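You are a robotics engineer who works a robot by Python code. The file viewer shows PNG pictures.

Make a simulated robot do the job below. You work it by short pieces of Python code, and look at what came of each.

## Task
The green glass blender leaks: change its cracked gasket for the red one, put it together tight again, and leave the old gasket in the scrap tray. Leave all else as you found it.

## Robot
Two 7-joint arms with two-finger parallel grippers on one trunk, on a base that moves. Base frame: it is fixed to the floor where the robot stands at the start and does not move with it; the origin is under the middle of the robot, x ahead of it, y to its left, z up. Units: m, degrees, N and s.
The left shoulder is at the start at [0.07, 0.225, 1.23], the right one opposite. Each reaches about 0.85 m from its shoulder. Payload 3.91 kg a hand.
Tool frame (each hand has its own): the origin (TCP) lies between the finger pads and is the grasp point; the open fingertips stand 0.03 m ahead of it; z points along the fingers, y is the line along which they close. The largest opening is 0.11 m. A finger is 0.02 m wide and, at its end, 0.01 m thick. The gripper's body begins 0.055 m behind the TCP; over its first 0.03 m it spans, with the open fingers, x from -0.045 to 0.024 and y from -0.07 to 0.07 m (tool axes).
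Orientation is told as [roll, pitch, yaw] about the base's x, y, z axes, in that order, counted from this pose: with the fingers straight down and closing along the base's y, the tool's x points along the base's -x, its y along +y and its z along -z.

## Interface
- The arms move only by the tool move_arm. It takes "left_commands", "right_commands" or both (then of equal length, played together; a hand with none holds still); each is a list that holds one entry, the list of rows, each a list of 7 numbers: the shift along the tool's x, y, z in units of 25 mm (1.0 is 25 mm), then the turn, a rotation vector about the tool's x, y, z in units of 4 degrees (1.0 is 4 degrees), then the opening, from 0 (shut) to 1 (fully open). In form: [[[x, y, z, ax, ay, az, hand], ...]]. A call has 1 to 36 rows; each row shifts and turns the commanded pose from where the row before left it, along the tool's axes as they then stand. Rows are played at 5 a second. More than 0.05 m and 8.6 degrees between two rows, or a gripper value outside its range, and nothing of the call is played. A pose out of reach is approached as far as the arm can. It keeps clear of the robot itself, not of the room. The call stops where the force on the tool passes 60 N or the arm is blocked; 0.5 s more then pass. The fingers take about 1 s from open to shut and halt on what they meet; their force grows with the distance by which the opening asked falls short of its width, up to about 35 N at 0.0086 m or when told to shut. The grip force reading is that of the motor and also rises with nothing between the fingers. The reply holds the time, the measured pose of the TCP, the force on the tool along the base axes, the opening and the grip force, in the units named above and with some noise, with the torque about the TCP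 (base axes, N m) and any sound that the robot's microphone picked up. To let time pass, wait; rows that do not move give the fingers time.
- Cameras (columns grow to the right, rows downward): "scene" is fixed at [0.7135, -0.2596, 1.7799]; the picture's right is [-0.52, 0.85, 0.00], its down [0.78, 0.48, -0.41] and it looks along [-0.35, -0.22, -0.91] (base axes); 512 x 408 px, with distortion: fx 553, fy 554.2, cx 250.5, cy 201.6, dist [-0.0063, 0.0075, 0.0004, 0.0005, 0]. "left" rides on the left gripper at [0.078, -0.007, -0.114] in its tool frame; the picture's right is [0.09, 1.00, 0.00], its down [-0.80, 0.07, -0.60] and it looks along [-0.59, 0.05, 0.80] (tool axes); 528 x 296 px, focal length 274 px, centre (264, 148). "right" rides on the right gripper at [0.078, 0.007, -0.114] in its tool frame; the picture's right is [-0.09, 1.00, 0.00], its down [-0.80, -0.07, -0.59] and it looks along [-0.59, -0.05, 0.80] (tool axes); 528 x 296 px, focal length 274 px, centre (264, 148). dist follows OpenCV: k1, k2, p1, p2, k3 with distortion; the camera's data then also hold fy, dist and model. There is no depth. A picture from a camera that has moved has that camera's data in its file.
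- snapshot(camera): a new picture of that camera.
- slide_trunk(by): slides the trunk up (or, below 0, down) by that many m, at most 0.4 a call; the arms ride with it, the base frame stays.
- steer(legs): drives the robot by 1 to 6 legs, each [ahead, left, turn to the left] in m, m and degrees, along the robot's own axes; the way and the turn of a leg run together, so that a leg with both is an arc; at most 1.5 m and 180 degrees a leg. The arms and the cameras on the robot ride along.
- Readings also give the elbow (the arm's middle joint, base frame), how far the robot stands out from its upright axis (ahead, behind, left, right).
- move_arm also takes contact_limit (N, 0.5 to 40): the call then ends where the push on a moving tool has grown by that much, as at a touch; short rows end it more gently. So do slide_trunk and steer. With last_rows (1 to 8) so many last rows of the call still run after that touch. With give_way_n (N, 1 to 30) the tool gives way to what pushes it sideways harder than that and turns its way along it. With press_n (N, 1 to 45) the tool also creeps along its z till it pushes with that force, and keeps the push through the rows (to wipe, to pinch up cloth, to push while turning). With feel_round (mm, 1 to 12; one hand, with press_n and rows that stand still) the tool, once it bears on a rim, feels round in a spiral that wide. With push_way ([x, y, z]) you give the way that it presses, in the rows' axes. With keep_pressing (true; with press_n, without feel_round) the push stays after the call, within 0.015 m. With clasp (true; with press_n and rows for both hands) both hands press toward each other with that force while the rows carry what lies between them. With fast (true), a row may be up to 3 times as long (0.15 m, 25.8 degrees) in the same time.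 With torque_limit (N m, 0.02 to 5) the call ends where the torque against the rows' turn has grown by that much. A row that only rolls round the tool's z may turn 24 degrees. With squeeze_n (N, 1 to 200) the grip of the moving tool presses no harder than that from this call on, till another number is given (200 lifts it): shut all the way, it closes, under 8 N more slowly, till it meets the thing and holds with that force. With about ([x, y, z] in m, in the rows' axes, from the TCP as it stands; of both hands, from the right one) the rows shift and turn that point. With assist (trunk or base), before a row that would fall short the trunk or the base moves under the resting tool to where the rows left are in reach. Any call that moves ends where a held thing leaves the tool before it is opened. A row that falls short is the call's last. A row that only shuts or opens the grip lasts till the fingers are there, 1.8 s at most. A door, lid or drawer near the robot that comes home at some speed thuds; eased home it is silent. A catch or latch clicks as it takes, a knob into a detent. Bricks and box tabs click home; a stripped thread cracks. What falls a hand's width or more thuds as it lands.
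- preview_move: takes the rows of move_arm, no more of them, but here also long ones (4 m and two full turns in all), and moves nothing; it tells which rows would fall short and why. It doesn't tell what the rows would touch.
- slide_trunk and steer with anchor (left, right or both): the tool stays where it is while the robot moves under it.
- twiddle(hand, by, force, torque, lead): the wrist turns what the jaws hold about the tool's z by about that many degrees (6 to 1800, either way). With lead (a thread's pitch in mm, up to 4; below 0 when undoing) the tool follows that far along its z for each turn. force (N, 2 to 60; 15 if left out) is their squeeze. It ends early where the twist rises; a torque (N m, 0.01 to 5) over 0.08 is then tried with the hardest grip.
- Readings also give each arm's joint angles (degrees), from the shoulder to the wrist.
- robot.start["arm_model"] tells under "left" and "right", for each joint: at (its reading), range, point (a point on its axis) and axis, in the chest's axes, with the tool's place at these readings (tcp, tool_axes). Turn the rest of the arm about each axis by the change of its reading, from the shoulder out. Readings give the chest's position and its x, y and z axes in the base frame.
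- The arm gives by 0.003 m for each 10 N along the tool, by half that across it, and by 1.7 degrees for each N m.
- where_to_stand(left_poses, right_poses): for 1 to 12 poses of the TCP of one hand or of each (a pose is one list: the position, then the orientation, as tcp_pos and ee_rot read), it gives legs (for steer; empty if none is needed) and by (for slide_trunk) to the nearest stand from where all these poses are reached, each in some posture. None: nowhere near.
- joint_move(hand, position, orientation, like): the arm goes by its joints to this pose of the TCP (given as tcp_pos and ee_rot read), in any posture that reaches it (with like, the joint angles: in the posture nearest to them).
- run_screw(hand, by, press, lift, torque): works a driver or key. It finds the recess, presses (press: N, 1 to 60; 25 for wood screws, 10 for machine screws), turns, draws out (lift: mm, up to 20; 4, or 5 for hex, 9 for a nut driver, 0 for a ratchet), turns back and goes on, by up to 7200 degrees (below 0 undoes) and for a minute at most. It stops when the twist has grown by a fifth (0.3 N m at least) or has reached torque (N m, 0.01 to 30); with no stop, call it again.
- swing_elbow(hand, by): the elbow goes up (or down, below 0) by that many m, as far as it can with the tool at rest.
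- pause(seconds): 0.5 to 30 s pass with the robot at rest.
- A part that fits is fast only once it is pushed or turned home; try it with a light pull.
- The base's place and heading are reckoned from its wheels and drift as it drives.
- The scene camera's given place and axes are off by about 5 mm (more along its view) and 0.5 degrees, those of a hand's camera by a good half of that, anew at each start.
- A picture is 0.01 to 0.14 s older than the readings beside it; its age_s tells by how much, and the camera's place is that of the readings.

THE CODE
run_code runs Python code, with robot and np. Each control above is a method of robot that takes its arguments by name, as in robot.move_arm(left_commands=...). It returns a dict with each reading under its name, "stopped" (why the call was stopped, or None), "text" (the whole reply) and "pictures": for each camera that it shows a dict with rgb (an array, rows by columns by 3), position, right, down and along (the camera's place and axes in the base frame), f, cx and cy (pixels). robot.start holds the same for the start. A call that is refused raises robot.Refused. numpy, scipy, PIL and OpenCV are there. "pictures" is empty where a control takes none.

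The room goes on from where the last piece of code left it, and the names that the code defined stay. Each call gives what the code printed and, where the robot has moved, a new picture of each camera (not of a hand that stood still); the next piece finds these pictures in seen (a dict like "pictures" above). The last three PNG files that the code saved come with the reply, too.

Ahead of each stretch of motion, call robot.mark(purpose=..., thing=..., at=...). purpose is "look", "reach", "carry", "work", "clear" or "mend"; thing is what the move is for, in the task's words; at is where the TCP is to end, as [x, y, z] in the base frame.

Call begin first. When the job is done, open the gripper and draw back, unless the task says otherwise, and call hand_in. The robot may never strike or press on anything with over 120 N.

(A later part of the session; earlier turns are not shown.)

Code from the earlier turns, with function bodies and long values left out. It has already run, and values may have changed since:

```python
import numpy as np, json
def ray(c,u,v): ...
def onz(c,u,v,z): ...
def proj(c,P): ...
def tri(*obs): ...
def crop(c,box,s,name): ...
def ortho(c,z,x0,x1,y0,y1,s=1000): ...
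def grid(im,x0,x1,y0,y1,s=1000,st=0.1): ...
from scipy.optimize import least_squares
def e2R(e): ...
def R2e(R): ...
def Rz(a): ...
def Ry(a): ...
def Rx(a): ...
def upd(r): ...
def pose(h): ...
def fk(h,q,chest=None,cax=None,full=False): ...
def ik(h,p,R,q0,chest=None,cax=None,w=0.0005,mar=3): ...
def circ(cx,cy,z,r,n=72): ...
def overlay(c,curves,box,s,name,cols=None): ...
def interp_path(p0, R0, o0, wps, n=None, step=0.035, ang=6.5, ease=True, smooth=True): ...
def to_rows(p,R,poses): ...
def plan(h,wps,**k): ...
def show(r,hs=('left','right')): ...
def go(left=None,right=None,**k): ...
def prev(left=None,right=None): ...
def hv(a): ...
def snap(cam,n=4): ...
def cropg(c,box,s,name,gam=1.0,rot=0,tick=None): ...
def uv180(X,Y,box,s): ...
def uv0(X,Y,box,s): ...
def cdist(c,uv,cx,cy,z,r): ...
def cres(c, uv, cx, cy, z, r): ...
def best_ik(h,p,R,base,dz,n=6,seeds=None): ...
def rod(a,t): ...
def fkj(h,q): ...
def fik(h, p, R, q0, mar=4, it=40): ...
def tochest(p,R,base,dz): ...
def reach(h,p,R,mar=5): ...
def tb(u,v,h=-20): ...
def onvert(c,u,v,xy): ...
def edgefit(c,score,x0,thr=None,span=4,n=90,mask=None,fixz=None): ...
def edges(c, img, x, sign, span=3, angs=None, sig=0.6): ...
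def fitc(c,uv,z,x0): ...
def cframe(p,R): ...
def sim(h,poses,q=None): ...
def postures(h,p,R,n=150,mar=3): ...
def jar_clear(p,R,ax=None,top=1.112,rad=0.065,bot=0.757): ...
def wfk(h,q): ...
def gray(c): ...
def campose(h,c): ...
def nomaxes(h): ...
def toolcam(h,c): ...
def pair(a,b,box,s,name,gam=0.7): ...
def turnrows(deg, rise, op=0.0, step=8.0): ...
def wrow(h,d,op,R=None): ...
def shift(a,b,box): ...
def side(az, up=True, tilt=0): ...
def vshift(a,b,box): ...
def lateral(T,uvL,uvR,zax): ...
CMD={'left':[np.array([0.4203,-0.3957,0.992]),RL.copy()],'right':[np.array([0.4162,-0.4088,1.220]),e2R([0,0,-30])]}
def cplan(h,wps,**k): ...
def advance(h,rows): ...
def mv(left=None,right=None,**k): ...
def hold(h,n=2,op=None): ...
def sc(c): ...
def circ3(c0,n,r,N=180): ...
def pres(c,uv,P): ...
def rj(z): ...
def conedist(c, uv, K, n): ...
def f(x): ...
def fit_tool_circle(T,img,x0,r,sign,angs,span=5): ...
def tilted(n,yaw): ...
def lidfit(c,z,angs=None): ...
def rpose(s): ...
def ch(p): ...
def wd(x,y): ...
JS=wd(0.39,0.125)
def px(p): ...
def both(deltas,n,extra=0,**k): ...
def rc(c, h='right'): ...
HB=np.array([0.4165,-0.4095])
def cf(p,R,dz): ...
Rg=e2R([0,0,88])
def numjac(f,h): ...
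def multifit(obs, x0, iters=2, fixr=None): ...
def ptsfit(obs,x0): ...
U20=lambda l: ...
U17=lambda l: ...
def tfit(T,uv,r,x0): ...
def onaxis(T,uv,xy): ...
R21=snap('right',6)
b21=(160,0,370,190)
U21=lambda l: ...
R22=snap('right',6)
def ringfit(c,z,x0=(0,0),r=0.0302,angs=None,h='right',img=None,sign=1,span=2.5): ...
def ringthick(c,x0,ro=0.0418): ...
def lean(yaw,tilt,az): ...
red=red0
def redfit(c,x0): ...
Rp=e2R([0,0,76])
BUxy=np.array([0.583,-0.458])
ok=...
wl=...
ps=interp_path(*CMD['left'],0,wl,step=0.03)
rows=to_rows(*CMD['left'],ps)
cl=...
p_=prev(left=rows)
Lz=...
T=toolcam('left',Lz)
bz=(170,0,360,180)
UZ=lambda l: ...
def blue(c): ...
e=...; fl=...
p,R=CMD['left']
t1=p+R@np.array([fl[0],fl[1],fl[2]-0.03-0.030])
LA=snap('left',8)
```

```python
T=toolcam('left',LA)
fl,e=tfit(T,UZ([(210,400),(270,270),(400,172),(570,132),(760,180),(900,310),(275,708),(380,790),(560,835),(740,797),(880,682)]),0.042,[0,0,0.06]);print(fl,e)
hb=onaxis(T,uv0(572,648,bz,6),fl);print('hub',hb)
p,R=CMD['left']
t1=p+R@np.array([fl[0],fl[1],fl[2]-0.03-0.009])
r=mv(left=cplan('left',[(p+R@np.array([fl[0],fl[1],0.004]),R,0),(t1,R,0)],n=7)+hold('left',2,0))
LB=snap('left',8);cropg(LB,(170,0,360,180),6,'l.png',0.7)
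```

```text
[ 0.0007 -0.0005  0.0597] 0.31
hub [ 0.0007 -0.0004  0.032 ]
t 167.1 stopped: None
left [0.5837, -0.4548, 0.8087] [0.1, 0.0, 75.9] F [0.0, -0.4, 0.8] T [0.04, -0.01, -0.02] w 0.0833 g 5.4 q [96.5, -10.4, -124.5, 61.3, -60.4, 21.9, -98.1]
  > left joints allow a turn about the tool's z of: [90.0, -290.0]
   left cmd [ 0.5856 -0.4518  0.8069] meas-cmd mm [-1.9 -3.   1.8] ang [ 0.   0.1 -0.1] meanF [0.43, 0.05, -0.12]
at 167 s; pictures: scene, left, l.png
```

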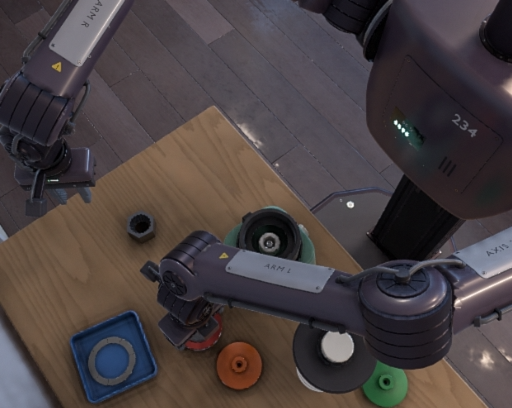

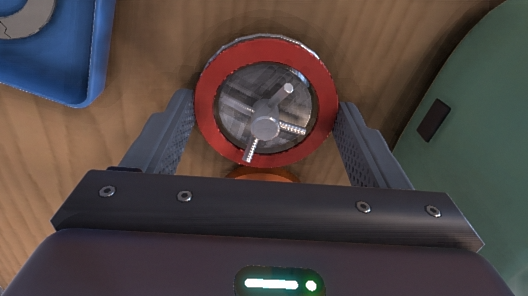

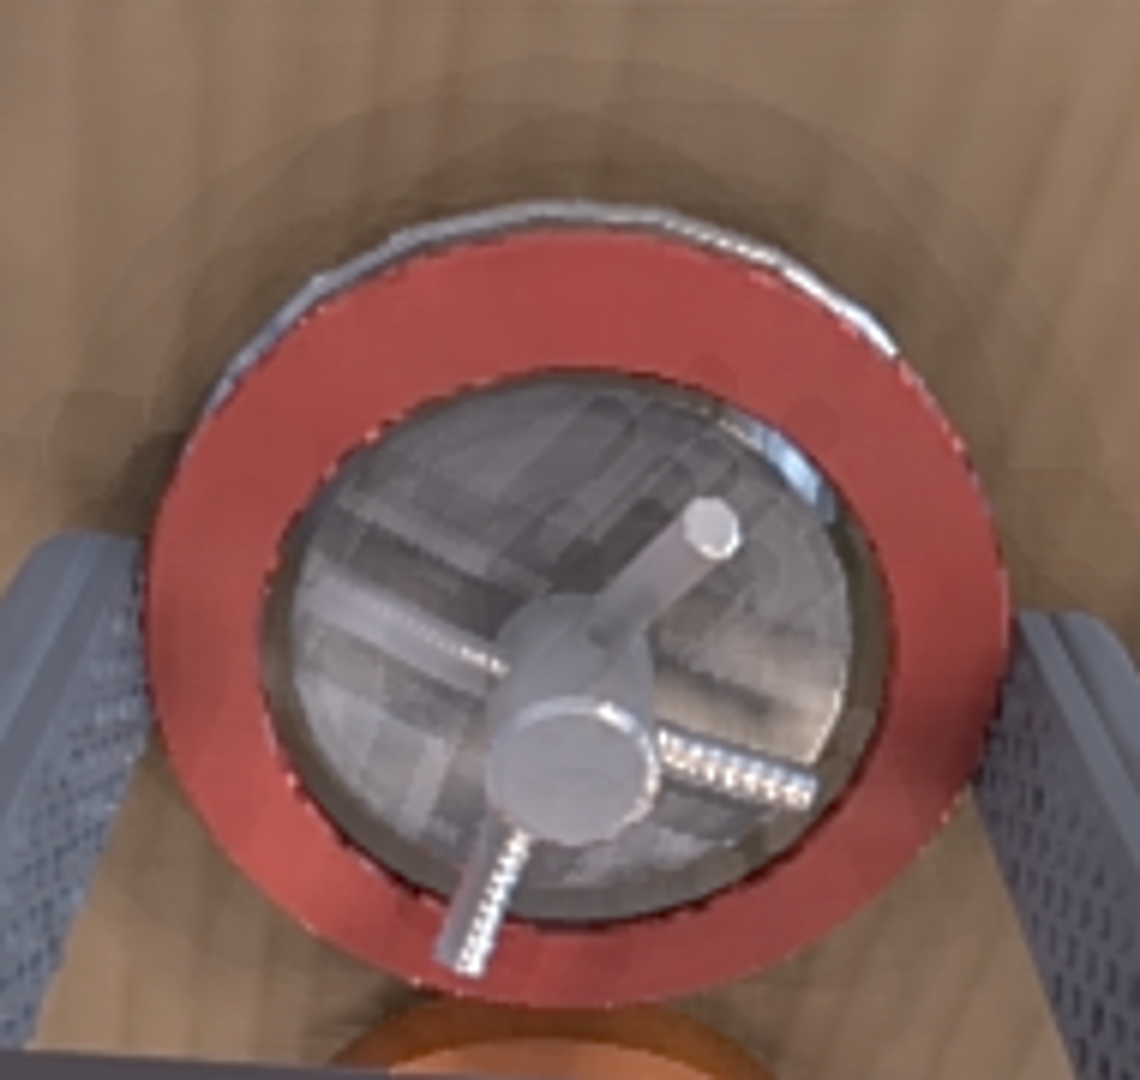

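```python
T=toolcam('left',LB)
dm,e=tfit(T,UZ([(292,640),(340,490),(450,410),(580,388),(760,455),(850,620),(820,765),(700,860),(560,888),(420,850),(335,770)]),0.0275,[0,0,0.032]);print(dm,e)
f2,e=tfit(T,UZ([(205,410),(310,283),(430,222),(580,203),(760,245),(900,355)]),0.042,[0,0,0.039]);print(f2,e)
hb=onz(T,*uv0(573,772,bz,6),0.032-0.0212);print('hub',hb)
cx_,cy_=np.mean([dm[:2],hb[:2]],0);print(cx_,cy_)
rows=[[cx_/0.025*a,cy_/0.025*a,b/0.025,0,0,0,0] for a,b in ((.5,.0015),(.5,.002),(0,.002),(0,.0015))]+[[0,0,0.0007/0.025,0,0,0,0]]*8
r=mv(left=[[float(v) for v in x] for x in rows],contact_limit=2)
LC=snap('left',8);cropg(LC,(170,0,360,180),6,'l.png',0.7);print(redfit(LC,[0,0,0.027]))
```

```text
[ 0.0005 -0.0005  0.0293] 0.3
[-0.0011 -0.0005  0.0408] 0.24
hub [-0.0004 -0.0002  0.0108]
2.5163161190611995e-05 -0.000338959850617367
t 168.7 stopped: stopped in row 6 (left hand): the force on the tool changed by as much as was asked; the commanded pose now lies on the row's line, as far along as the tool got
left [0.5837, -0.4546, 0.8032] [0.1, 0.0, 75.9] F [-0.4, 0.0, -0.4] T [0.02, -0.02, -0.02] w 0.0833 g 5.6 q [95.7, -10.7, -125.0, 60.6, -60.0, 21.7, -98.2]
  > left joints allow a turn about the tool's z of: [90.0, -290.0]
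  > stopped in row 6 (left hand): the force on the tool changed by as much as was asked; the commanded pose now lies on the row's line, as far along as the tool got
   left cmd [ 0.5837 -0.4546  0.8032] meas-cmd mm [0. 0. 0.] ang [0. 0. 0.] meanF None
(array([-0.0008, -0.0002,  0.0276]), 0.67)
at 169 s; pictures: scene, left, l.png
```

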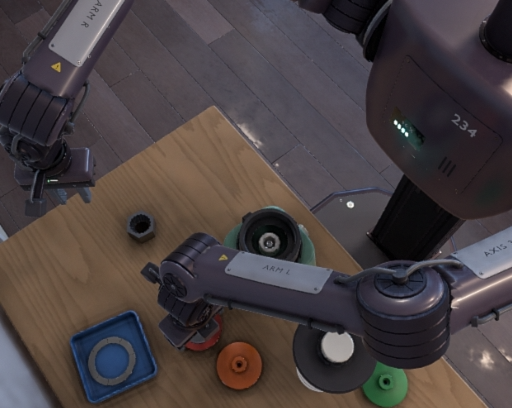

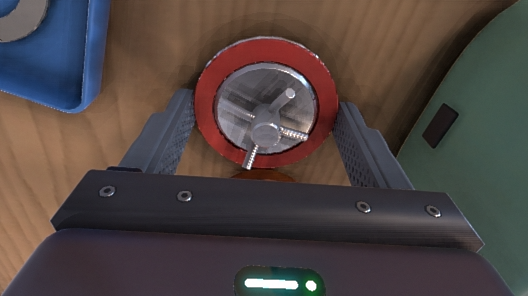

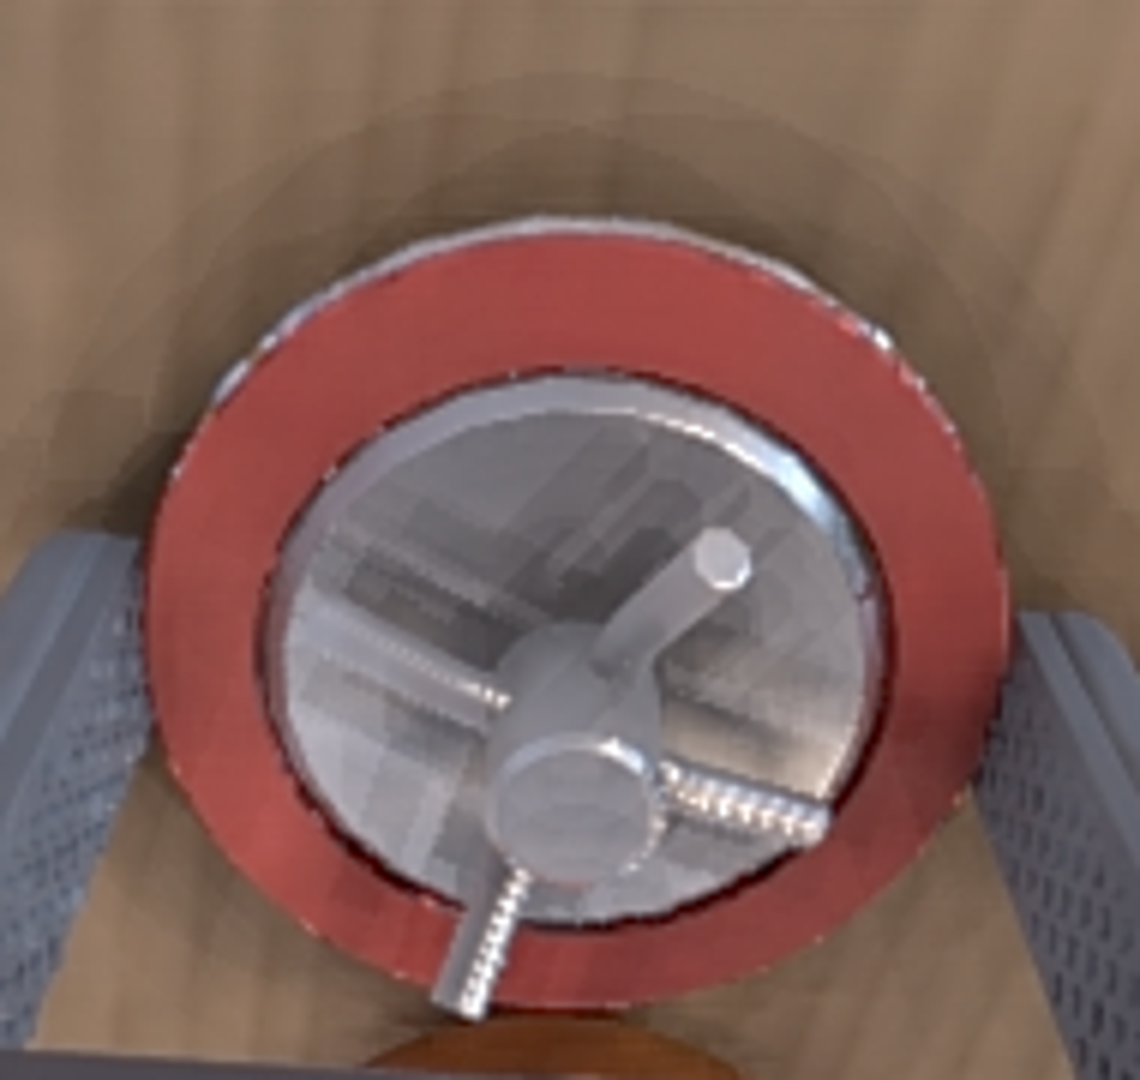

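```python
CMD['left']=[np.array([0.5837,-0.4546,0.8032]),Rp];p=CMD['left'][0]
robot.mark(purpose="clear",thing="red gasket (on the blade plate)",at=[0.584,-0.4546,0.85])
r=mv(left=[[0,0,0,0,0,0,0.87]]*3+to_rows(p,Rp,interp_path(p,Rp,0.87,[(p+[0,0,0.04],Rp,0.87)],n=4)))
LD_=snap('left',8);cropg(LD_,(180,0,350,160),7,'l.png',0.7)
T=toolcam('left',LD_);xr=redfit(LD_,[0,0,0.068]);print(xr)
```

```text
t 171.0 stopped: None
left [0.5844, -0.4546, 0.8435] [0.1, -0.1, 75.9] F [0.3, 0.4, 1.0] T [-0.02, -0.05, 0.0] w 0.0957 g 0.1 q [100.5, -9.1, -122.3, 64.0, -62.9, 23.6, -97.8]
  > left joints allow a turn about the tool's z of: [90.0, -280.0]
   left cmd [ 0.5837 -0.4546  0.8432] meas-cmd mm [0.7 0.  0.3] ang [ 0.1  0.1 -0.1] meanF None
(array([ 0.001 , -0.0005,  0.069 ]), 0.39)
at 171 s; pictures: scene, left, l.png
```

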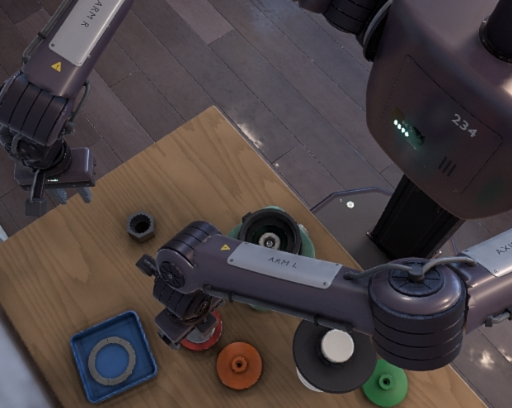

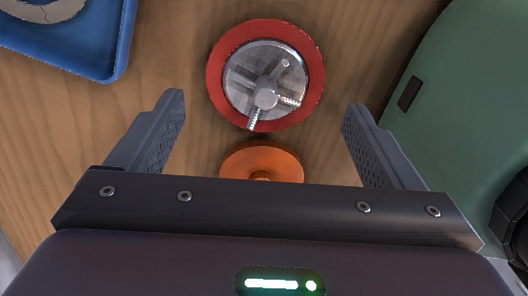

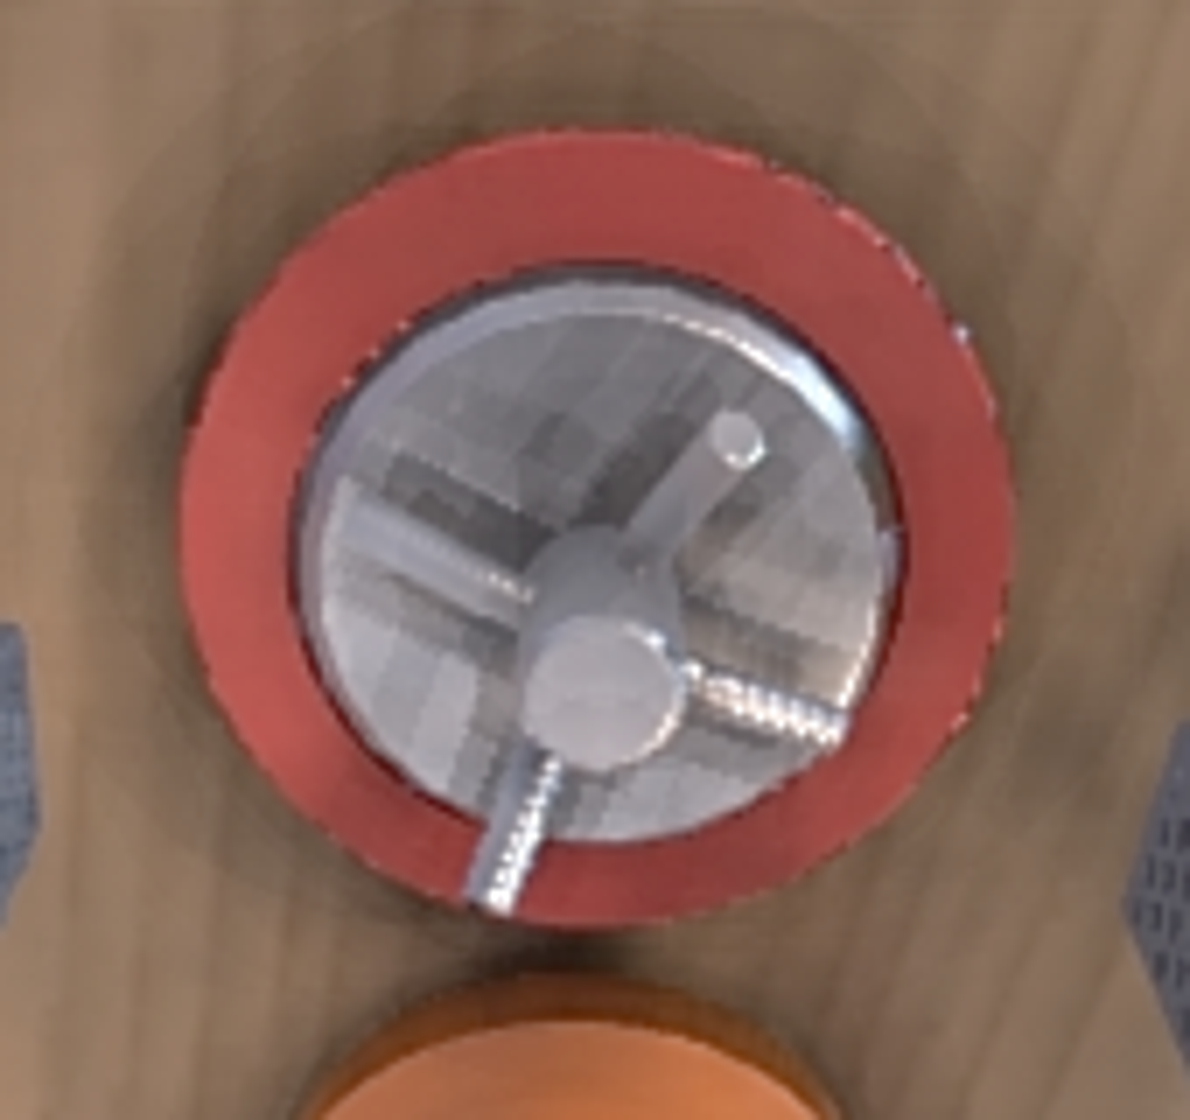

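```python
bd=(180,0,350,160)
a_,b_=[onz(T,*uv0(*q,bd,7),0.069-0.013) for q in ((345,505),(835,730))];d=b_-a_;ang=np.degrees(np.arctan2(d[0],d[1]));print(a_,b_,ang)
hb=onz(T,*uv0(603,693,bd,7),0.069-0.0235);print(hb)
p,R=CMD['left'];dw=R@d;yawb=np.degrees(np.arctan2(dw[1],dw[0]))-90;print('yaw',yawb)
Rb=e2R([0,0,yawb]);cxy=np.mean([hb[:2],(a_+b_)[:2]/2,xr[0][:2]],0);print(cxy)
tg=p+R@np.array([cxy[0],cxy[1],0.069-0.0468])
wl=[(tg+[0,0,0.012],Rb,0.27),(tg,Rb,0.26)]
rows=cplan('left',wl,n=8)
for x,o in zip(rows,(0.6,0.35,0.27,0.27,0.27)): x[6]=o
print(sim('left',interp_path(tg,Rb,0,[(np.r_[BUxy,1.01],Rb,0),(np.r_[HB,1.01],Rb,0),(np.r_[HB,0.945],Rb,0)]))[-1])
robot.mark(purpose="reach",thing="blade unit's hub",at=[float(v) for v in tg])
r=mv(left=rows+hold('left',1,0.26),contact_limit=2.5)
LE=snap('left',8);cropg(LE,(180,0,350,170),6.5,'l.png',0.7)
```

```text
[ 0.0116 -0.0245  0.056 ] [-0.0071  0.0239  0.056 ] -21.111369519110834
[0.     0.0003 0.0455]
yaw 54.88863048088919
[ 0.0011 -0.0002]
(array([ 116.2922,   -1.8256, -105.5559,  103.9698,  -67.7465,   21.4868,  -88.1877]), np.float64(1.3452912811760927e-06))
t 173.5 stopped: None
left [0.5847, -0.455, 0.8204] [0.1, -0.1, 54.7] F [-0.4, -0.7, -0.3] T [0.02, 0.01, 0.01] w 0.0657 g 0.1 q [99.4, -11.1, -126.6, 62.8, -58.6, 24.8, -116.9]
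  > left joints allow a turn about the tool's z of: [70.0, -310.0]
   left cmd [ 0.5836 -0.4557  0.821 ] meas-cmd mm [ 1.1  0.7 -0.6] ang [ 0.1  0.  -0.2] meanF None
at 175 s; pictures: scene, left, l.png
```

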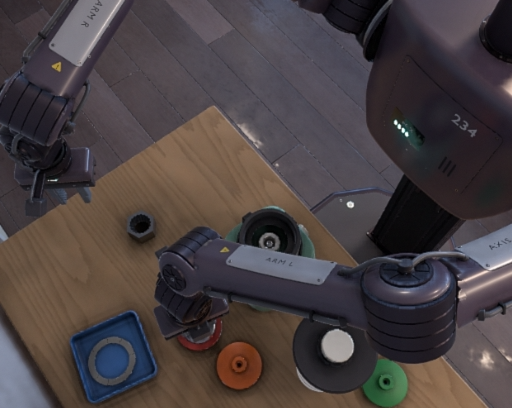

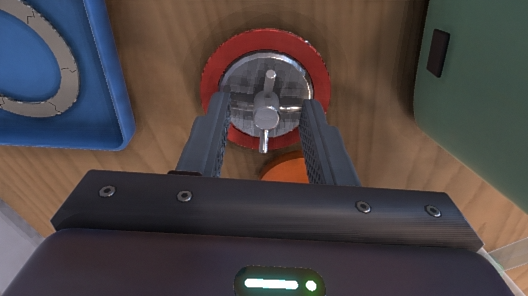

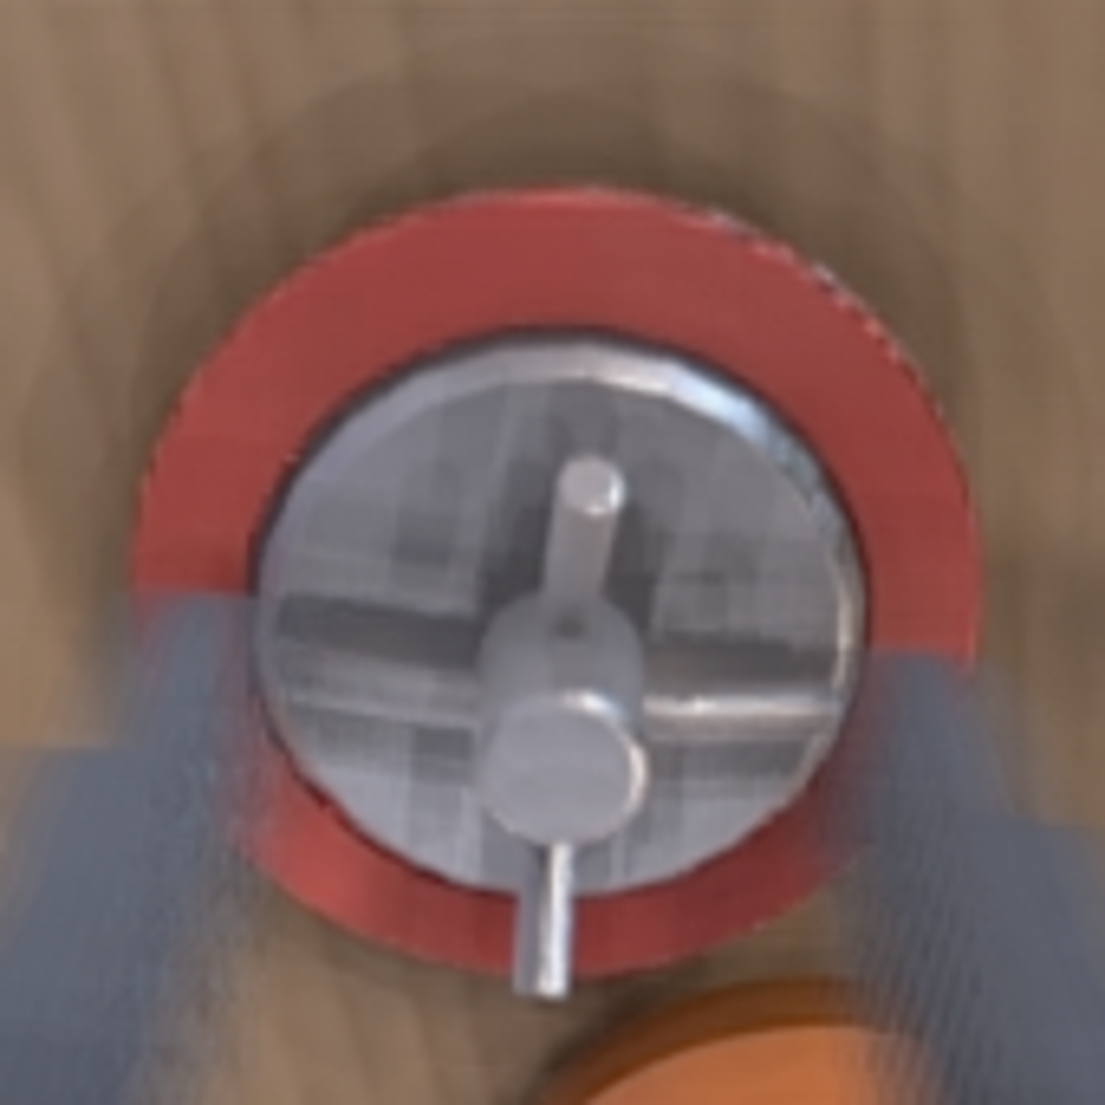

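```python
xe=ringfit(LE,0.0468,(0,0),r=0.0304,h='left',img=red(LE),angs=np.arange(-80,81,3));print(xe)
r=mv(left=[[0,0,0,0,0,0,0.0]]*3,squeeze_n=200)
LF=snap('left',8);xf=ringfit(LF,0.0468,(0,0),r=0.0304,h='left',img=red(LF),angs=np.arange(-95,96,3));print(xf);cropg(LF,(180,0,350,170),5,'l.png',0.7)
```

```text
(array([-0.    , -0.0003,  0.0461]), 0.23)
t 176.5 stopped: None
left [0.5848, -0.455, 0.8217] [-0.1, 0.3, 54.7] F [0.5, 0.1, 4.0] T [0.0, -0.07, 0.01] w 0.015 g 34.8 q [99.5, -10.6, -126.3, 63.1, -58.3, 24.7, -116.9]
  > left joints allow a turn about the tool's z of: [70.0, -310.0]
   left cmd [ 0.5836 -0.4557  0.821 ] meas-cmd mm [1.2 0.7 0.7] ang [-0.3  0.1 -0.2] meanF [0.45, -0.49, 4.04]
(array([-0.0003,  0.0008,  0.0474]), 0.3)
at 177 s; pictures: scene, left, l.png
```

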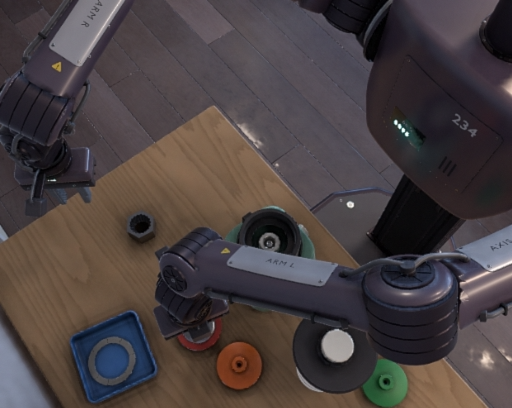

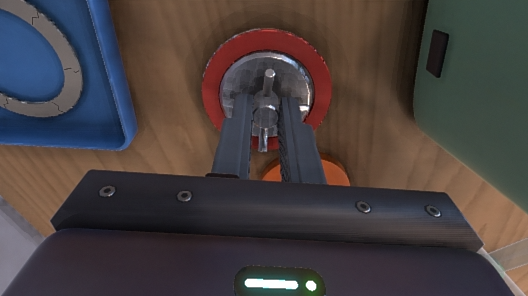

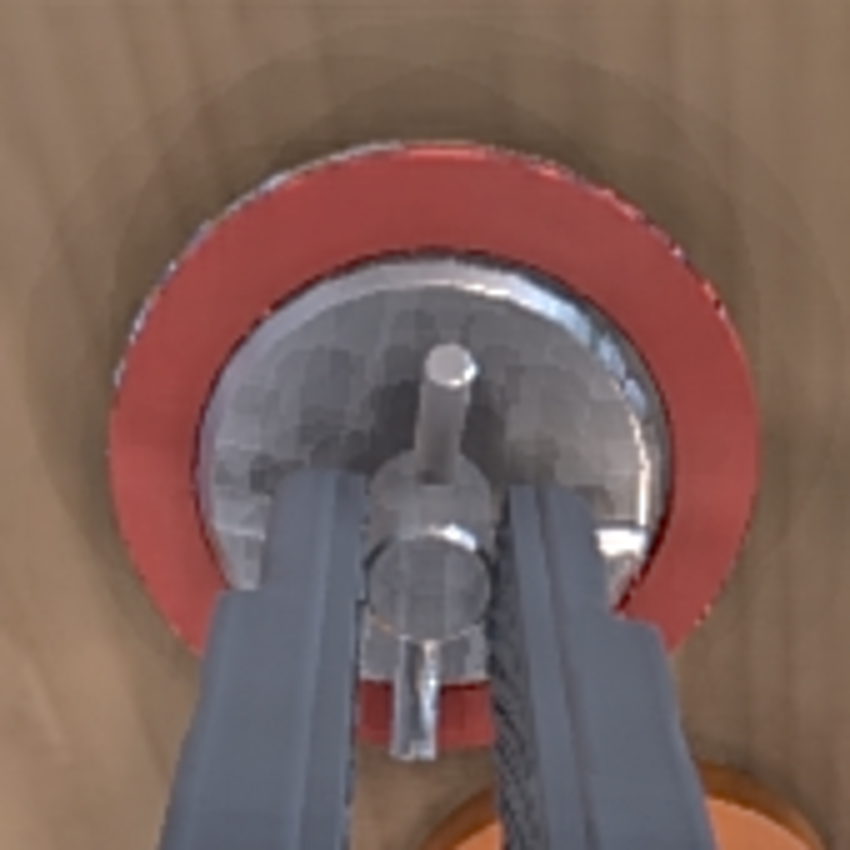

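```python
p=CMD['left'][0];Rc=e2R([0,0,62])
wl=[(p+[0,0,0.05],Rb,0),(np.r_[p[:2]*0.85+HB*0.15,0.96],Rb,0),(np.r_[p[:2]*0.4+HB*0.6,1.005],Rc,0),(np.r_[HB,0.992],Rc,0)]
rows=cplan('left',wl,step=0.02);print(len(rows));p_=prev(left=rows)
robot.mark(purpose="carry",thing="blade unit with the red gasket (into the collar)",at=[0.416,-0.410,0.945])
if 'every row' in p_['text']:
    r=mv(left=rows+hold('left',2,0))
    LG=snap('left',8);print(ringfit(LG,0.0468,(0,0),r=0.0304,h='left',img=red(LG),angs=np.arange(-95,96,3)));cropg(LG,(170,0,360,180),6,'l.png',0.55)
```

```text
18
every row is in reach
t 180.7 stopped: None
left [0.4178, -0.41, 0.9922] [0.2, 0.0, 61.9] F [0.2, 0.2, -1.1] T [0.01, -0.03, 0.0] w 0.015 g 35.3 q [122.9, 0.5, -103.0, 105.1, -68.6, 28.4, -81.4]
  > left joints allow a turn about the tool's z of: [110.0, -260.0]
   left cmd [ 0.4165 -0.4095  0.992 ] meas-cmd mm [ 1.3 -0.5  0.2] ang [ 0.1  0.2 -0.1] meanF [-0.04, 0.2, -0.91]
(array([-0.0003,  0.0008,  0.0469]), 0.28)
at 181 s; pictures: scene, left, l.png
```

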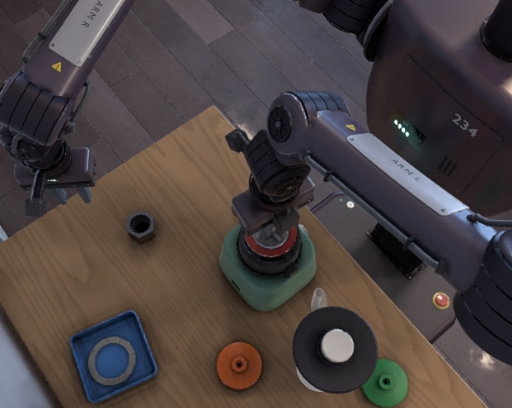

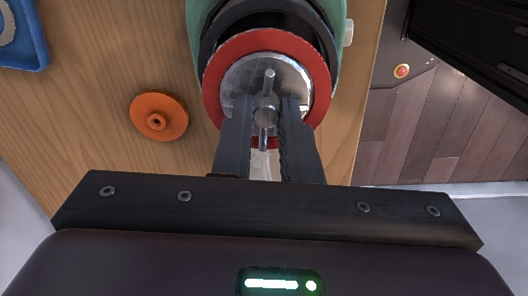

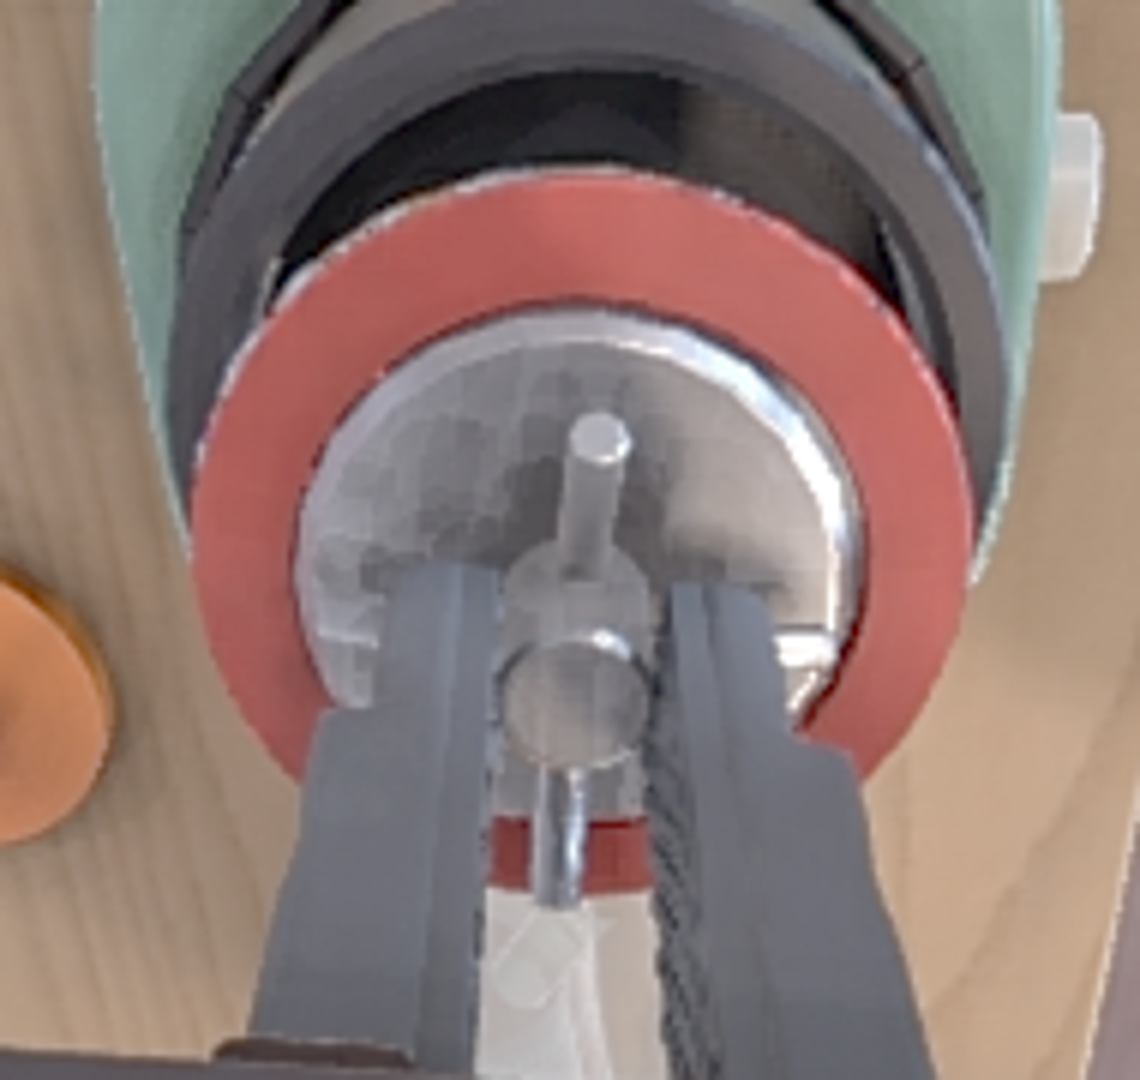

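```python
T21=toolcam('right',R21)
for q in ((150,540),(560,205),(300,278),(830,265),(965,530)):
    X=onz(T21,*uv0(*q,b21,5.5),0.0321);print(round(np.linalg.norm(X[:2]-[0.0005,0.0006]),4),end=' ')
T=toolcam('left',LG)
eo=UZ([(165,410),(178,285),(235,160),(330,62),(860,70),(960,190),(1012,380),(1000,500)]);ei=UZ([(300,225),(400,122),(590,70),(750,105),(850,185)])
f=lambda x:np.r_[cres(T,eo,*x,0.05),cres(T,ei,*x,0.043)];s=least_squares(f,[0,0,0.08],jac=numjac(f,2e-4),x_scale=.001,loss='soft_l1',f_scale=.3);print(s.x,s.fun.round(1))
co2,e=tfit(T,eo,0.05,[0,0,0.08]);print(co2,e)
hb=onz(T,*uv0(577,700,bz,6),0.0469-0.0235);print('hub',hb)
overlay(T,[circ(*s.x,0.05),circ(*s.x,0.043)],bz,6,'l.png')
```

```text
0.0443 0.0417 0.0429 0.0445 0.0437 [0.0032 0.0012 0.0726] [ 0.7 -0.3 -1.4 -2.  -2.  -1.   0.1  0.1  2.1  0.4  0.3  0.1  1.2]
[0.0044 0.0013 0.0743] 0.18
hub [-0.0002  0.0002  0.0234]
at 181 s; pictures: l.png
```

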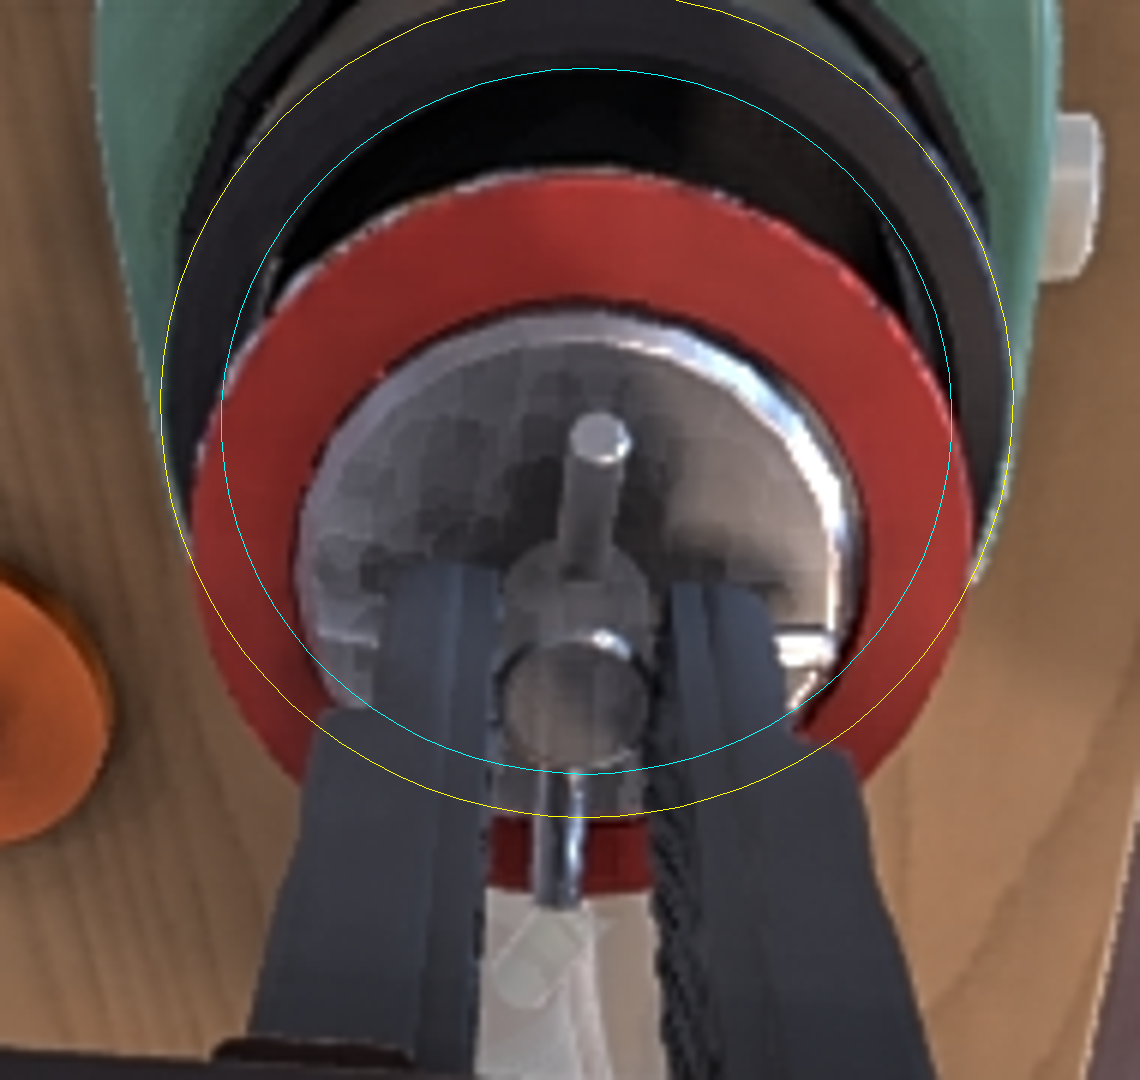

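```python
p,R=CMD['left']
r=mv(left=cplan('left',[(p+R@np.array([0.004,0.0009,0.006]),R,0),(p+R@np.array([0.004,0.0009,0.018]),R,0)],n=5)+hold('left',2,0))
LH=snap('left',8);cropg(LH,(170,0,360,180),6,'l.png',0.5)
T=toolcam('left',LH)
def greenish(c):
    a=c['rgb'].astype(float)+3;return a[...,1]
print(multifit([(T,greenish(LH),1,np.r_[np.arange(-135,-68,3),np.arange(70,135,3)],4)],[0,0,0.056,0.05],iters=3,fixr=0.05))
```

```text
t 182.1 stopped: None
left [0.4158, -0.4103, 0.9741] [0.2, 0.0, 61.9] F [0.7, -1.4, -0.8] T [0.01, -0.01, 0.04] w 0.015 g 35.1 q [121.1, -0.7, -104.1, 105.1, -67.5, 26.2, -80.5]
  > left joints allow a turn about the tool's z of: [110.0, -250.0]
   left cmd [ 0.4138 -0.4126  0.974 ] meas-cmd mm [2.  2.3 0.1] ang [ 0.1  0.2 -0.1] meanF [0.18, 0.12, -1.64]
(array([ 0.0003, -0.0008,  0.0586,  0.05  ]), 0.18)
at 182 s; pictures: scene, left, l.png
```

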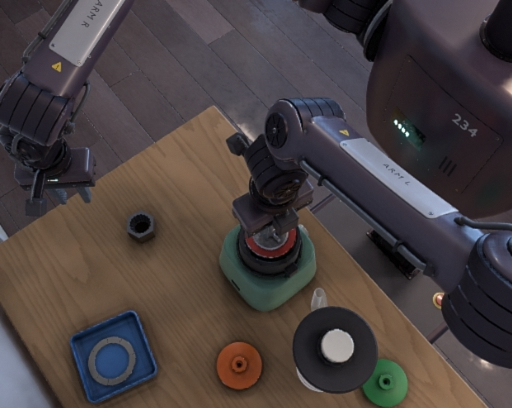

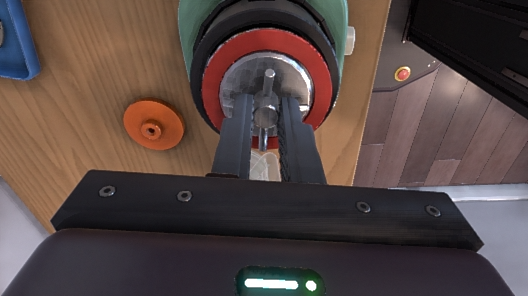

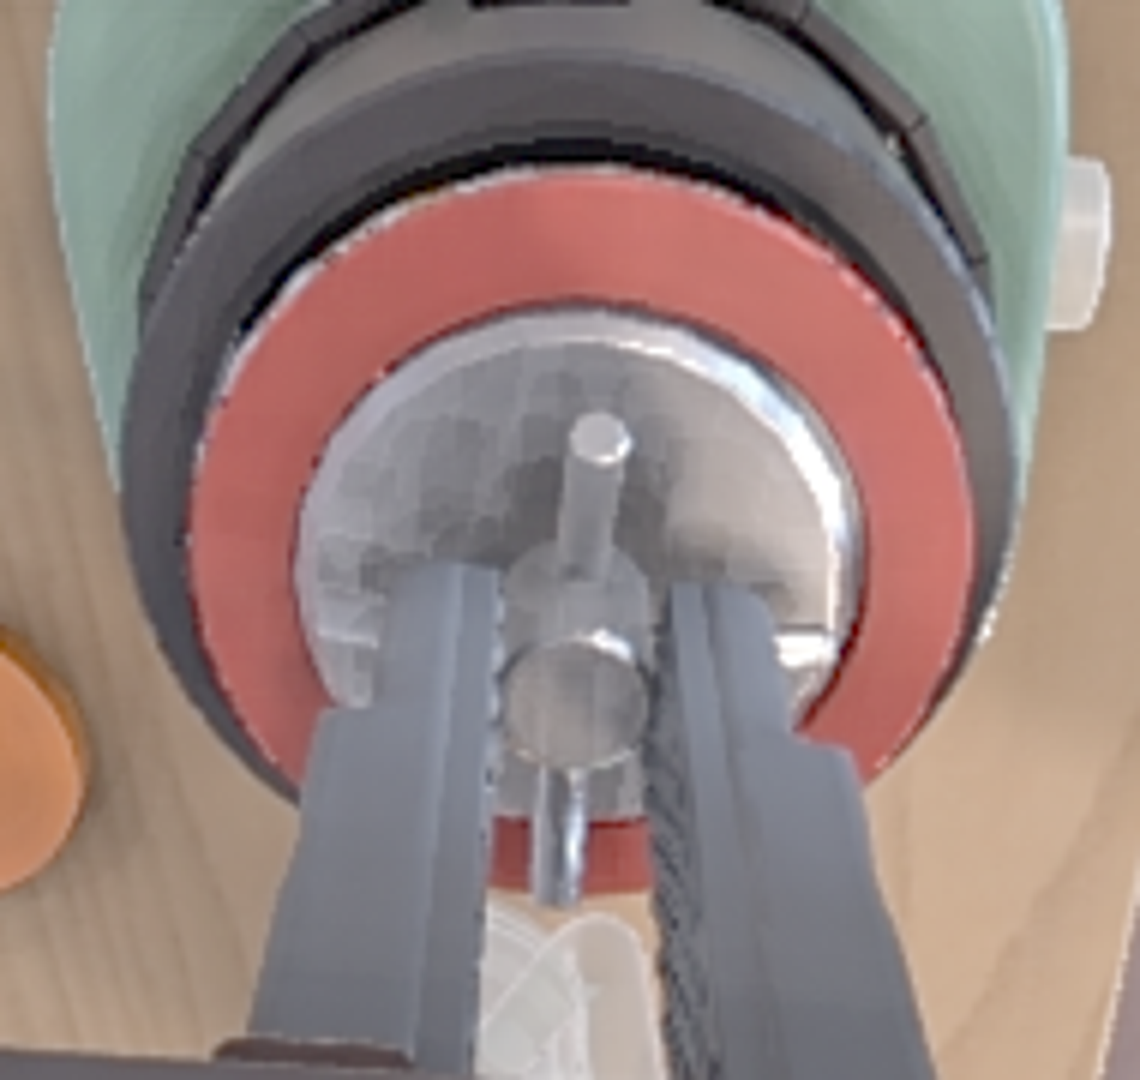

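```python
rows=[[0.0005/0.025*a,-0.0009/0.025*a,b/0.025,0,0,0,0] for a,b in ((.5,.002),(.5,.003),(0,.004),(0,.004),(0,.004),(0,.003),(0,.0015))]+[[0,0,0.0008/0.025,0,0,0,0]]*9
r=mv(left=rows,contact_limit=4)
r=upd(robot.pause(seconds=0.5));print(r['left_mean force'],r['left_tcp_pos'])
LI=snap('left',8);cropg(LI,(165,0,365,195),5.5,'l.png',0.55);T=toolcam('left',LI)
ci=multifit([(T,greenish(LI),1,np.r_[np.arange(-135,-75,3),np.arange(76,135,3)],5)],[0,0,0.035,0.05],iters=3,fixr=0.05)
gi=ringfit(LI,0.0468,(0,0),r=0.0304,h='left',img=red(LI),angs=np.arange(-95,96,3));print(ci,gi)
print('reference, old gasket seated:',multifit([(toolcam('right',R22),greenish(R22),1,np.r_[np.arange(-135,-75,3),np.arange(76,135,3)],5)],[0,0,0.034,0.05],iters=3,fixr=0.05),ringfit(R22,0.0455))
```

```text
t 185.7 stopped: stopped in row 16 (left hand): the force on the tool changed by as much as was asked; the commanded pose now lies on the row's line, as far along as the tool got
left [0.4157, -0.4122, 0.9497] [0.2, -0.1, 61.9] F [0.2, 1.6, -2.3] T [0.05, 0.03, 0.01] w 0.015 g 35.1 q [118.3, -1.9, -106.5, 104.6, -66.0, 23.1, -80.3]
  > left joints allow a turn about the tool's z of: [100.0, -260.0]
  > stopped in row 16 (left hand): the force on the tool changed by as much as was asked; the commanded pose now lies on the row's line, as far along as the tool got
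   left cmd [ 0.4157 -0.4122  0.9497] meas-cmd mm [0. 0. 0.] ang [0. 0. 0.] meanF None
[0.31, 1.6, -1.23] [0.4157, -0.4122, 0.9498]
(array([0.0003, 0.0004, 0.0334, 0.05  ]), 0.21) (array([-0.0004,  0.0008,  0.0474]), 0.23)
reference, old gasket seated: (array([0.001 , 0.0003, 0.0328, 0.05  ]), 0.14) (array([ 0.0009, -0.    ,  0.047 ]), 0.55)
at 186 s; pictures: scene, left, l.png
```

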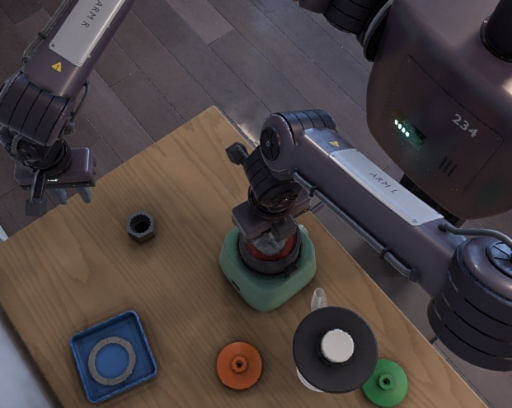

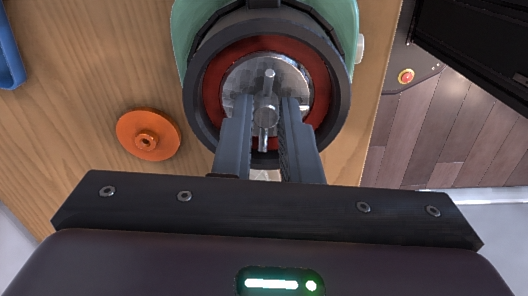

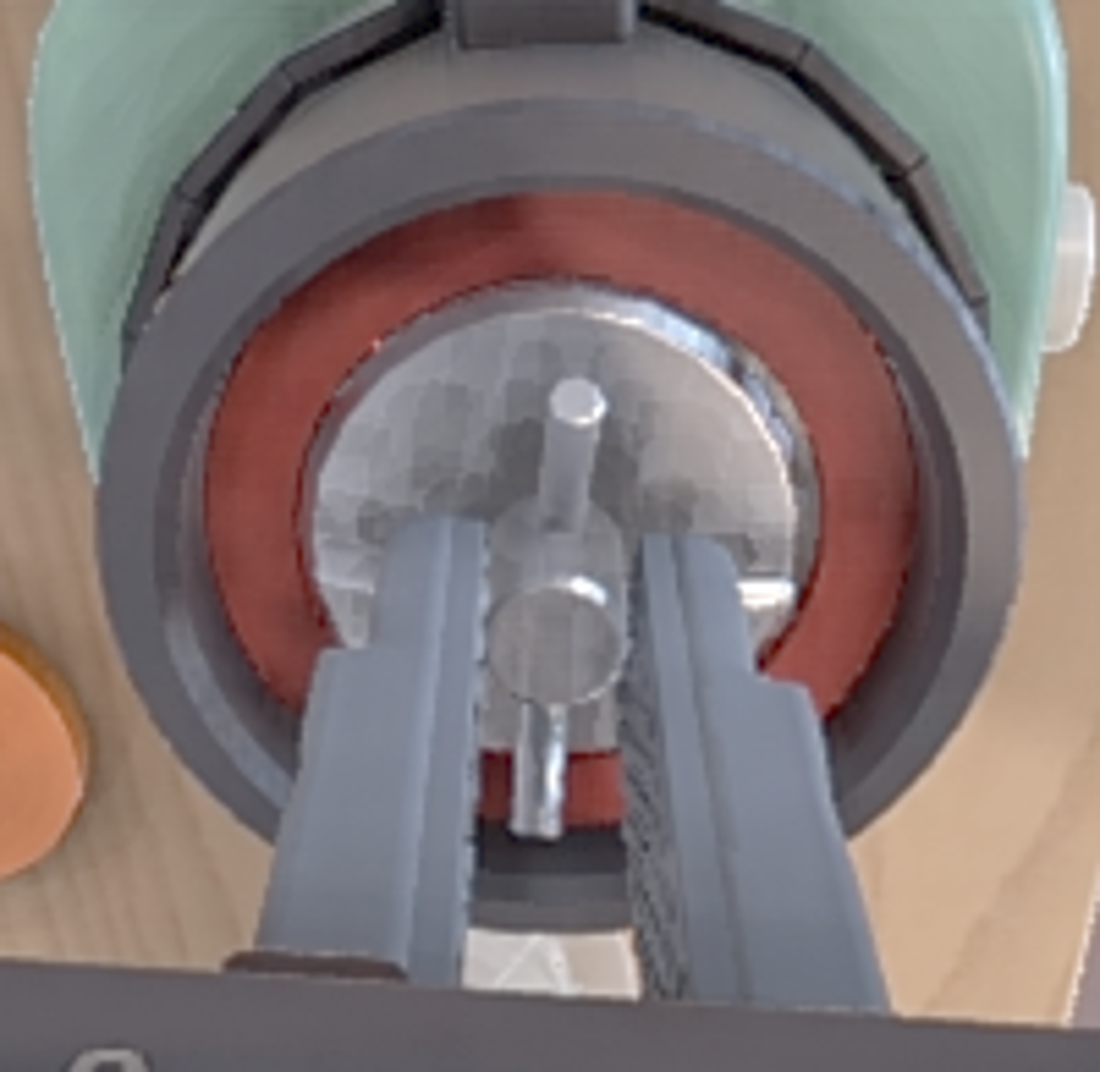

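```python
CMD['left']=[np.array([0.4157,-0.4122,0.9497]),Rc]
robot.mark(purpose="clear",thing="blade unit (seated in the collar)",at=[0.416,-0.412,1.01])
r=mv(left=[[0,0,0.0003/0.025,0,0,0,0],[0,0,0,0,0,0,0.25],[0,0,0,0,0,0,0.25]])
r=upd(robot.slide_trunk(by=0.06));show(r)
for h in CMD: CMD[h][0]=CMD[h][0]+[0,0,0.06]
LJ=snap('left',8);cropg(LJ,(180,0,350,150),7,'l.png',0.6);T=toolcam('left',LJ)
ci=multifit([(T,greenish(LJ),1,np.r_[np.arange(-125,-75,3),np.arange(76,125,3),np.arange(165,196,3)],5)],[0,0,0.093,0.05],iters=3,fixr=0.05)
gi=ringfit(LJ,0.107,(0,0),r=0.0304,h='left',img=red(LJ),angs=np.arange(-120,121,3));print(ci,gi)
```

```text
t 187.3 stopped: None
left [0.416, -0.4122, 0.948] [-0.1, 0.1, 61.9] F [-0.1, 0.1, 0.4] T [-0.01, 0.0, 0.01] w 0.0282 g 0.0 q [118.3, -1.8, -106.4, 104.9, -65.8, 22.6, -80.0]
  > left joints allow a turn about the tool's z of: [100.0, -260.0]
   left cmd [ 0.4157 -0.4122  0.9494] meas-cmd mm [ 0.3  0.  -1.4] ang [-0.1 -0.  -0.1] meanF [0.04, 0.08, 0.13]
t 188.6 stopped: None
left [0.4166, -0.4128, 1.0079] [-0.1, 0.1, 61.9] F [0.2, -0.6, -0.7] T [0.01, 0.02, 0.03] w 0.0282 g 0.1 q [118.2, -1.9, -106.5, 104.8, -65.8, 22.5, -80.1]
right [0.5276, -0.7336, 0.998] [0.0, 0.3, -144.7] F [0.3, 0.2, 0.3] T [0.02, -0.01, 0.0] w 0.0308 g 0.1 q [118.2, 40.8, -133.3, 76.6, -70.9, 25.8, -113.4]
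(array([-0.0007,  0.001 ,  0.0903,  0.05  ]), 0.13) (array([-0.0023,  0.0019,  0.1123]), 0.34)
at 189 s; pictures: scene, right, left, l.png
```

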